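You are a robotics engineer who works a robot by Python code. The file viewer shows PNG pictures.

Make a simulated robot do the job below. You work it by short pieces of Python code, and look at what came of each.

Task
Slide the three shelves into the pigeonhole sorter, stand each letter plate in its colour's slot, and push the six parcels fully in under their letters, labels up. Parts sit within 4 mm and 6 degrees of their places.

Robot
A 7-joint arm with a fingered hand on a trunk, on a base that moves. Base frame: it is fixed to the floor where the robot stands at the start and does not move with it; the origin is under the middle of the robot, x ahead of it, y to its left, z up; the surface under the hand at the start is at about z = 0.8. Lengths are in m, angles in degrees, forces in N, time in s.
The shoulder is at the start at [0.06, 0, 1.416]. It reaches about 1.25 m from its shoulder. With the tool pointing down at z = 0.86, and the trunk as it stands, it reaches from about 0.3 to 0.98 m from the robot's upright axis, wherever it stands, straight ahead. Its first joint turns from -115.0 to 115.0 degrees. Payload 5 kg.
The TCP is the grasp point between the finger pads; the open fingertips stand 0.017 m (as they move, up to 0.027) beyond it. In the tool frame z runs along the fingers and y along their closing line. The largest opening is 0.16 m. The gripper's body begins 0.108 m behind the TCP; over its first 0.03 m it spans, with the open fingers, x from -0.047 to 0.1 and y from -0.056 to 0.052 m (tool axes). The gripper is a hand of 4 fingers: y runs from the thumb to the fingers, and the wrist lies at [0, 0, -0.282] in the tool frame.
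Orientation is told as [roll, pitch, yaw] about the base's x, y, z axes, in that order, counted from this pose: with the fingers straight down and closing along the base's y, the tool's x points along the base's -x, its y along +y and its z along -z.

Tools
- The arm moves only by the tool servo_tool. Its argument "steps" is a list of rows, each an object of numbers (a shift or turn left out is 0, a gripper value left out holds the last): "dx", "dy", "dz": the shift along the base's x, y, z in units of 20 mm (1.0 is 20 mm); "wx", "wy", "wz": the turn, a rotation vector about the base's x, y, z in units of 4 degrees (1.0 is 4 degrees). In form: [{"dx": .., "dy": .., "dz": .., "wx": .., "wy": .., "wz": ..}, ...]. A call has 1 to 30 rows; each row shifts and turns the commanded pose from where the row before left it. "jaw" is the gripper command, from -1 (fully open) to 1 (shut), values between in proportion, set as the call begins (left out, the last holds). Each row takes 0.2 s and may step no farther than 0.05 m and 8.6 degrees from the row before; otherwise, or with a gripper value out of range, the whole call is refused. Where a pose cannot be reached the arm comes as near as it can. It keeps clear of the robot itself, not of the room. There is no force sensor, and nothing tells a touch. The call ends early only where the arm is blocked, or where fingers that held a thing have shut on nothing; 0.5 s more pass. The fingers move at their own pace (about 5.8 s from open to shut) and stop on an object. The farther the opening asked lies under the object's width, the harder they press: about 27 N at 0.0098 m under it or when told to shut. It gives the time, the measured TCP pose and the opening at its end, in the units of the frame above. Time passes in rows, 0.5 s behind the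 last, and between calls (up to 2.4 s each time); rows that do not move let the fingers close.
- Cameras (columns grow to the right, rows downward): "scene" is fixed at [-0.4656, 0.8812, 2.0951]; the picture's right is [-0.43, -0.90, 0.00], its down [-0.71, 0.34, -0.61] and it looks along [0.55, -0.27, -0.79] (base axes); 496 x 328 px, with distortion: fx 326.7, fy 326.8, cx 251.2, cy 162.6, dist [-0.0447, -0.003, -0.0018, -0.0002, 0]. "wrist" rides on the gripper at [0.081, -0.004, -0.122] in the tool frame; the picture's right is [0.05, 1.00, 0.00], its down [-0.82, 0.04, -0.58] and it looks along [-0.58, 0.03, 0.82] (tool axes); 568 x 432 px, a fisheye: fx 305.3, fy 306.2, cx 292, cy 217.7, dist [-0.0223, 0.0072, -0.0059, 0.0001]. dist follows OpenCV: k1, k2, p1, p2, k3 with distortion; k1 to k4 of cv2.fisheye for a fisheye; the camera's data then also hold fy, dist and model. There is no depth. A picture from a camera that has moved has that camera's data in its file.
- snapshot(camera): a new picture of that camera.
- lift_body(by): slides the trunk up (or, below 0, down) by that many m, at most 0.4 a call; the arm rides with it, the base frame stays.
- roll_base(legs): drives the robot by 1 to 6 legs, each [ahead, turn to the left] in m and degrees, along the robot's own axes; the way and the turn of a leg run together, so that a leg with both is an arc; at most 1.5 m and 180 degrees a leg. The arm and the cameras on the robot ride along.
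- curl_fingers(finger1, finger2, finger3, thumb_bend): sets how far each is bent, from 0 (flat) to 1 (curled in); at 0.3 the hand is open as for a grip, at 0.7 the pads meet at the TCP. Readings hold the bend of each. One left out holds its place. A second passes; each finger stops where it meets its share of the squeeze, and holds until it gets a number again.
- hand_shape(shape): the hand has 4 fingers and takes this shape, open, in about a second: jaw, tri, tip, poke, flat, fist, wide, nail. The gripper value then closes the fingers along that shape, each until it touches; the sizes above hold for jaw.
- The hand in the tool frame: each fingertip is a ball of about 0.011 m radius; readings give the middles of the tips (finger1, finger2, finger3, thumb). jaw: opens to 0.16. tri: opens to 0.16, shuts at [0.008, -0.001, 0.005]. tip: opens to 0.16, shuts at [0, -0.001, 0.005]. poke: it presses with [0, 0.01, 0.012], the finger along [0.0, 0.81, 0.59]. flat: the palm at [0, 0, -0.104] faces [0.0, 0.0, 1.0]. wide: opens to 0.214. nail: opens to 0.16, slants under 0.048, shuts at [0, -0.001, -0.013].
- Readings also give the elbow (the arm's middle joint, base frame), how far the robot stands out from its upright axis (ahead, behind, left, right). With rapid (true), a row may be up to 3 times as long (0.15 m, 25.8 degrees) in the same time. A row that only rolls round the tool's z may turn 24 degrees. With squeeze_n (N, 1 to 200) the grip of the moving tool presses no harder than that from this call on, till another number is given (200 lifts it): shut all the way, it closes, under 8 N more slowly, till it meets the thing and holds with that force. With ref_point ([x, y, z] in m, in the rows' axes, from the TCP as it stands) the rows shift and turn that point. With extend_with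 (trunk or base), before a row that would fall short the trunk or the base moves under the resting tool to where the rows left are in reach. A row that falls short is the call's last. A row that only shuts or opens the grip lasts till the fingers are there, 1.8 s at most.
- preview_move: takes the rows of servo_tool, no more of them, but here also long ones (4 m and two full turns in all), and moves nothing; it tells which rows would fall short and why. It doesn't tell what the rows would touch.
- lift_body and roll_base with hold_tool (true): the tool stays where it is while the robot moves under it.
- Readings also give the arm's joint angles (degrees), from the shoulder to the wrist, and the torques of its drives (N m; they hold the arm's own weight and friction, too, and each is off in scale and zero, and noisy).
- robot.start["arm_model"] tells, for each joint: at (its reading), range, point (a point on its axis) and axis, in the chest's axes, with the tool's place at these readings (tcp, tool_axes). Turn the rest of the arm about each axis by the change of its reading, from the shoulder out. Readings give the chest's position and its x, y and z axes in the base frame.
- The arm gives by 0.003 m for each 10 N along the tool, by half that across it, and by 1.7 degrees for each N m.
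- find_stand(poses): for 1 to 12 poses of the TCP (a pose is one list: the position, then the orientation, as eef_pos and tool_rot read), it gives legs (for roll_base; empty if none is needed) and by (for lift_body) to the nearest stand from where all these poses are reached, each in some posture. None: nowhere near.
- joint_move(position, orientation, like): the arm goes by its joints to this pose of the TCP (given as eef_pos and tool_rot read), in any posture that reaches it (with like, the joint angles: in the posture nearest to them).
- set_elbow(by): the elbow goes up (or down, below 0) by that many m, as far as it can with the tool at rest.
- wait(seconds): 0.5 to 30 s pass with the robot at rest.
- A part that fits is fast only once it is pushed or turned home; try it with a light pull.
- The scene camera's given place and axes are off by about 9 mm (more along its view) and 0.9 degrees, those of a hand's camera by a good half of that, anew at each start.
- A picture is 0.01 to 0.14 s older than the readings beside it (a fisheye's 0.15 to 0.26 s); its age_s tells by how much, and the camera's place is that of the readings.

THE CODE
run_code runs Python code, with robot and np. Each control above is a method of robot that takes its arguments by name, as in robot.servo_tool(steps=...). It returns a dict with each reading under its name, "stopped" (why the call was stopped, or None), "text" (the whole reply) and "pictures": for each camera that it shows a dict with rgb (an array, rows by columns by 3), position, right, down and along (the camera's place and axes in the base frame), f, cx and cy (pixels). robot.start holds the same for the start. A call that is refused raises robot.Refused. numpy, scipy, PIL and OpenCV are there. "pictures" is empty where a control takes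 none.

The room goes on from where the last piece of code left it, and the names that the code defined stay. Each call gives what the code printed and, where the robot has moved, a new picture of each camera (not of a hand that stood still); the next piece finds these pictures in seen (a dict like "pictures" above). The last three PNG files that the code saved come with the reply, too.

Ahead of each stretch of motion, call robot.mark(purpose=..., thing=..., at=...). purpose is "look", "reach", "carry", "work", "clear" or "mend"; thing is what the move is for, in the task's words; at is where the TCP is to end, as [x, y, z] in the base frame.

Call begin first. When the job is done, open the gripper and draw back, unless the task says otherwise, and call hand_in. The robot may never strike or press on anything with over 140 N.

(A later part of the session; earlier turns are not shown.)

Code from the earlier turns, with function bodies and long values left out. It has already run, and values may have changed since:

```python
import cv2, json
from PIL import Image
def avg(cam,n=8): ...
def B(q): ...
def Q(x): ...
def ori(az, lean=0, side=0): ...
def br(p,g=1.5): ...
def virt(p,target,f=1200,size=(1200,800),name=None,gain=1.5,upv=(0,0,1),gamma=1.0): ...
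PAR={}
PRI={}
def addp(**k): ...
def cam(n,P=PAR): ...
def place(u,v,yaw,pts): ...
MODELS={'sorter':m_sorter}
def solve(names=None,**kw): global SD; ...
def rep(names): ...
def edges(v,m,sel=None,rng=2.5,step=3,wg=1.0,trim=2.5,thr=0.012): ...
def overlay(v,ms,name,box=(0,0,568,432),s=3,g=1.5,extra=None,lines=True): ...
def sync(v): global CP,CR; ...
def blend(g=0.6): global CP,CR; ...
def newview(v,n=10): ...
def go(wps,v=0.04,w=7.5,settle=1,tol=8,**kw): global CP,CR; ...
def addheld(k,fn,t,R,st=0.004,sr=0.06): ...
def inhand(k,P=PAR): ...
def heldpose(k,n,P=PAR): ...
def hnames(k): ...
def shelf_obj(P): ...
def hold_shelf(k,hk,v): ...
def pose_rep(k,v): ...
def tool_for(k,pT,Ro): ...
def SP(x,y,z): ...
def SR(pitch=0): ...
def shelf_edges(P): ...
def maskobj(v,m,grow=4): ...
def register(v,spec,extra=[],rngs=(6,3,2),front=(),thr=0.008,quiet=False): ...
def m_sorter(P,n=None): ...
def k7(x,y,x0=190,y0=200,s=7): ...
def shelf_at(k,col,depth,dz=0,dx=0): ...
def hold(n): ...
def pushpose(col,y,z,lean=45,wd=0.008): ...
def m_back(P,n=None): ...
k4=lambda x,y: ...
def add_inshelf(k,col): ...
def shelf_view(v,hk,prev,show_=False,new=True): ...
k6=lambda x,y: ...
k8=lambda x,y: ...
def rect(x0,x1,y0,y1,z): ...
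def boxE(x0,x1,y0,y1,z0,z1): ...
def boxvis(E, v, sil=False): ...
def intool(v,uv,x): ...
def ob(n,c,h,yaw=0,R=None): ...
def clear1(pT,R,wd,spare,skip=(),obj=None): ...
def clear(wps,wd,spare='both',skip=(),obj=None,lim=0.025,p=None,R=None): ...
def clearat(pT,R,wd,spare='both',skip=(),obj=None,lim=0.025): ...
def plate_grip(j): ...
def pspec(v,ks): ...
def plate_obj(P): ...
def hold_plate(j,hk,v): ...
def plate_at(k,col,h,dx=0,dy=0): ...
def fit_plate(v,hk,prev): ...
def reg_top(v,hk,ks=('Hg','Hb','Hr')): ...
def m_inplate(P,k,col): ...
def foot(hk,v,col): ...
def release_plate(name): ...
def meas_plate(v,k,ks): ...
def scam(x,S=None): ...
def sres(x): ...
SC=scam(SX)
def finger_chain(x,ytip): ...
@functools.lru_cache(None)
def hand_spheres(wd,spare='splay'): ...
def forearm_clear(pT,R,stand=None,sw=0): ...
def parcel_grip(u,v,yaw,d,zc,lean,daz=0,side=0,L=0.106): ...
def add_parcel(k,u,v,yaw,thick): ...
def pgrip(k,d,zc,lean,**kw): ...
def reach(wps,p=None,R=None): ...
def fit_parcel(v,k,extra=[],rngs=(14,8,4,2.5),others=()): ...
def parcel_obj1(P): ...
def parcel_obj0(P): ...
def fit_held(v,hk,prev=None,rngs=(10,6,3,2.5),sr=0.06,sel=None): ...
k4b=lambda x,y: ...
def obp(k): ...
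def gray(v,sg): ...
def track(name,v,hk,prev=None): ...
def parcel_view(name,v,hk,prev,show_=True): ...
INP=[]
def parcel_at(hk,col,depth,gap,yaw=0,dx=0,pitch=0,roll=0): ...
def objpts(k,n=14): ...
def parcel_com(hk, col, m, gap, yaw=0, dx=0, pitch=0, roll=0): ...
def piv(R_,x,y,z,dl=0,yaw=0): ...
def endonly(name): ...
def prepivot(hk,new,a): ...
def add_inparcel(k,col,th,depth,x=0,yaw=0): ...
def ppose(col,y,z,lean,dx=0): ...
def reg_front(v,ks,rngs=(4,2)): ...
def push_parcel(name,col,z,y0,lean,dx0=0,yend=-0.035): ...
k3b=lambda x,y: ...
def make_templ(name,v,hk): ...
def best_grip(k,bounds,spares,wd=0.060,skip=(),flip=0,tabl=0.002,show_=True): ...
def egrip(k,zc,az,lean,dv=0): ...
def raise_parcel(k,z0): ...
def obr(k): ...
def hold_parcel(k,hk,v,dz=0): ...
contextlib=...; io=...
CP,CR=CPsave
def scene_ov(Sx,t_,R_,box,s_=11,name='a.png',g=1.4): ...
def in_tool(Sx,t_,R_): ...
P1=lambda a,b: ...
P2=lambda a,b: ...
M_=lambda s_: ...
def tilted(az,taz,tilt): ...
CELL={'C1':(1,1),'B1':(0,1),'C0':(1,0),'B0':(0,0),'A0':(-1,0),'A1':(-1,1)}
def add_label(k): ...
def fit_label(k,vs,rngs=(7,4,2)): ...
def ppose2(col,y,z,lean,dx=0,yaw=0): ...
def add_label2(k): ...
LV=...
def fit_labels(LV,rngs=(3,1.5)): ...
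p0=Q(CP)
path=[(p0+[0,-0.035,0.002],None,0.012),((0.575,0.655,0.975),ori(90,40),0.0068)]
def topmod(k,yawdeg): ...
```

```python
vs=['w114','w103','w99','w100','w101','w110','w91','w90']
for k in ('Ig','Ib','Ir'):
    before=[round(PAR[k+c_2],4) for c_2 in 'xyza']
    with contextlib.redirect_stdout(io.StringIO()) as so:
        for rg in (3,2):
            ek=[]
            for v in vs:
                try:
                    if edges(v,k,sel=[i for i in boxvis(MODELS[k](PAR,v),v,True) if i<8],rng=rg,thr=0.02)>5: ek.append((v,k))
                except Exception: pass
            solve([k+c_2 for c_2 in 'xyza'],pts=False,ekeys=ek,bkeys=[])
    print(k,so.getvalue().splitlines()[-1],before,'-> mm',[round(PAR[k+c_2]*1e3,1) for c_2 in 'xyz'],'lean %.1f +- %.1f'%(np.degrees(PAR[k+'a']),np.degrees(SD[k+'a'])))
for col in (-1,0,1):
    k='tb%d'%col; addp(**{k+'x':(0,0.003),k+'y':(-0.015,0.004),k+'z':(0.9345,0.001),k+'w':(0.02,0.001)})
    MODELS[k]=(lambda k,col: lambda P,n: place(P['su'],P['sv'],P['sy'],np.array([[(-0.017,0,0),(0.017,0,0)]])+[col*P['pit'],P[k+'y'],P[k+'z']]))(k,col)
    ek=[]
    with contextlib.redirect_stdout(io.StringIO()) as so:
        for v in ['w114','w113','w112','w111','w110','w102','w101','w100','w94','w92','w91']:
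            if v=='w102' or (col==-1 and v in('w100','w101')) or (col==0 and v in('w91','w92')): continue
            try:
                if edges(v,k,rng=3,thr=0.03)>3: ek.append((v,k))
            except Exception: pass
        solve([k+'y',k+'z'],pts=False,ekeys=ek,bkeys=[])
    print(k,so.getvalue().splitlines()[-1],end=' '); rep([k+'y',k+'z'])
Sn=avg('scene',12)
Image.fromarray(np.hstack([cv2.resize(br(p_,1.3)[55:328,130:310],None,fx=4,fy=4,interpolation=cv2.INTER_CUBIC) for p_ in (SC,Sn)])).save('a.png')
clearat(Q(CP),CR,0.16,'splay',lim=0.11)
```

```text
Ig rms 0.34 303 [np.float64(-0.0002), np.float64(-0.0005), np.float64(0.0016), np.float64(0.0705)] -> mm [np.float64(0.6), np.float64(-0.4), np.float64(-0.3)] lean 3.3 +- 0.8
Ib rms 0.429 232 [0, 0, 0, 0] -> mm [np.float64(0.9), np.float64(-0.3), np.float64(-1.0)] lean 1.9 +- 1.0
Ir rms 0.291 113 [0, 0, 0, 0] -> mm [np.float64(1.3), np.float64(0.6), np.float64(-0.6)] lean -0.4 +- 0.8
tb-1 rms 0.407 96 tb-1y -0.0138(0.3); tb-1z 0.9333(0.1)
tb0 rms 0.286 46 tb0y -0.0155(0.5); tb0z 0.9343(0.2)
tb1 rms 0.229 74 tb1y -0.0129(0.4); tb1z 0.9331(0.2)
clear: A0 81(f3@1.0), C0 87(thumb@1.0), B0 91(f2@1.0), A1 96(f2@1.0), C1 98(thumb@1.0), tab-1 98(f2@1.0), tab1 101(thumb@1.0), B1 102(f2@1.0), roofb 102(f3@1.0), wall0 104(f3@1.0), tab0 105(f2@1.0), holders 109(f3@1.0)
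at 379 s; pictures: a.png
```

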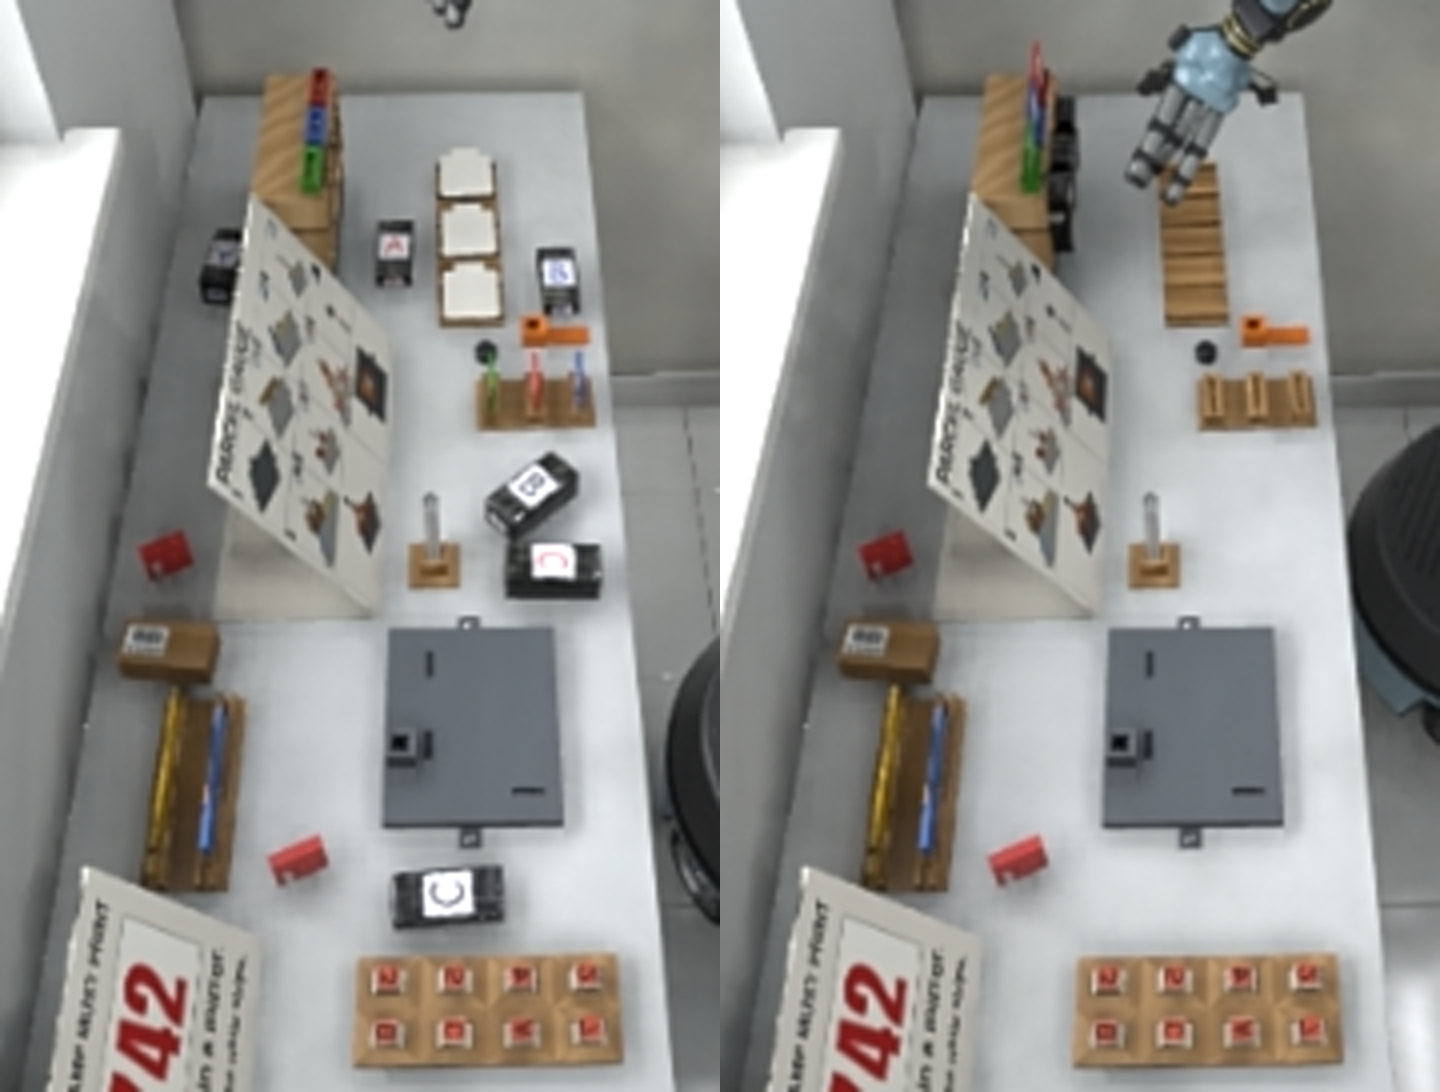

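```python
sync('w114')
path=[((0.575,0.60,1.03),ori(90,32),0.02)]
reach(path)
robot.mark(purpose='clear',thing='pigeonhole sorter',at=B(path[0][0]).tolist())
r=go(path,settle=1,tol=12)
```

```text
reach 0.430..0.467 forearm {}
t 380.4 stop None tcpT [0.578  0.5986 1.0313] rot [-0.1, -32.1, 64.6] w 0.16 q [-39.6, 61.0, -45.3, 137.7, -44.2, -59.3, -48.1]
   err mm [ 3.  -1.4  1.3] deg [ 0.1  -0.08  0.19] tq [-2.67, -37.57, -7.14, -1.55, 0.55, -1.07, 0.61]
at 380 s; pictures: scene, wrist
```

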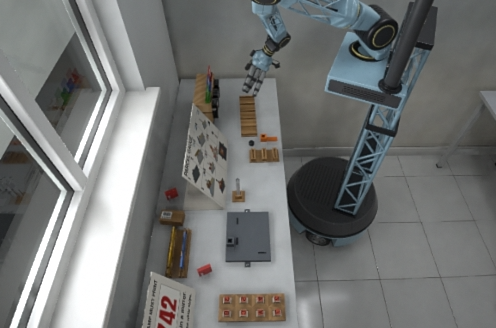

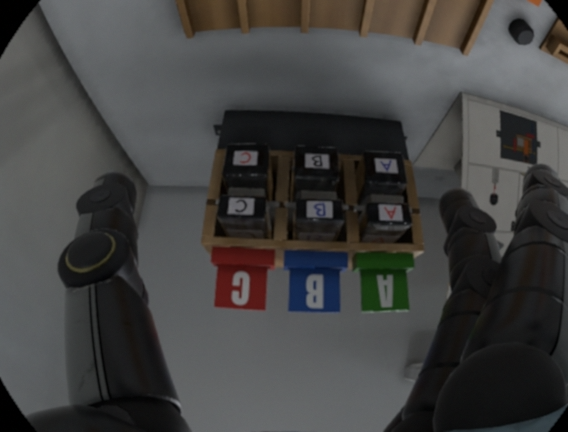

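Request:
hand_in()

```text
Handed in.
```

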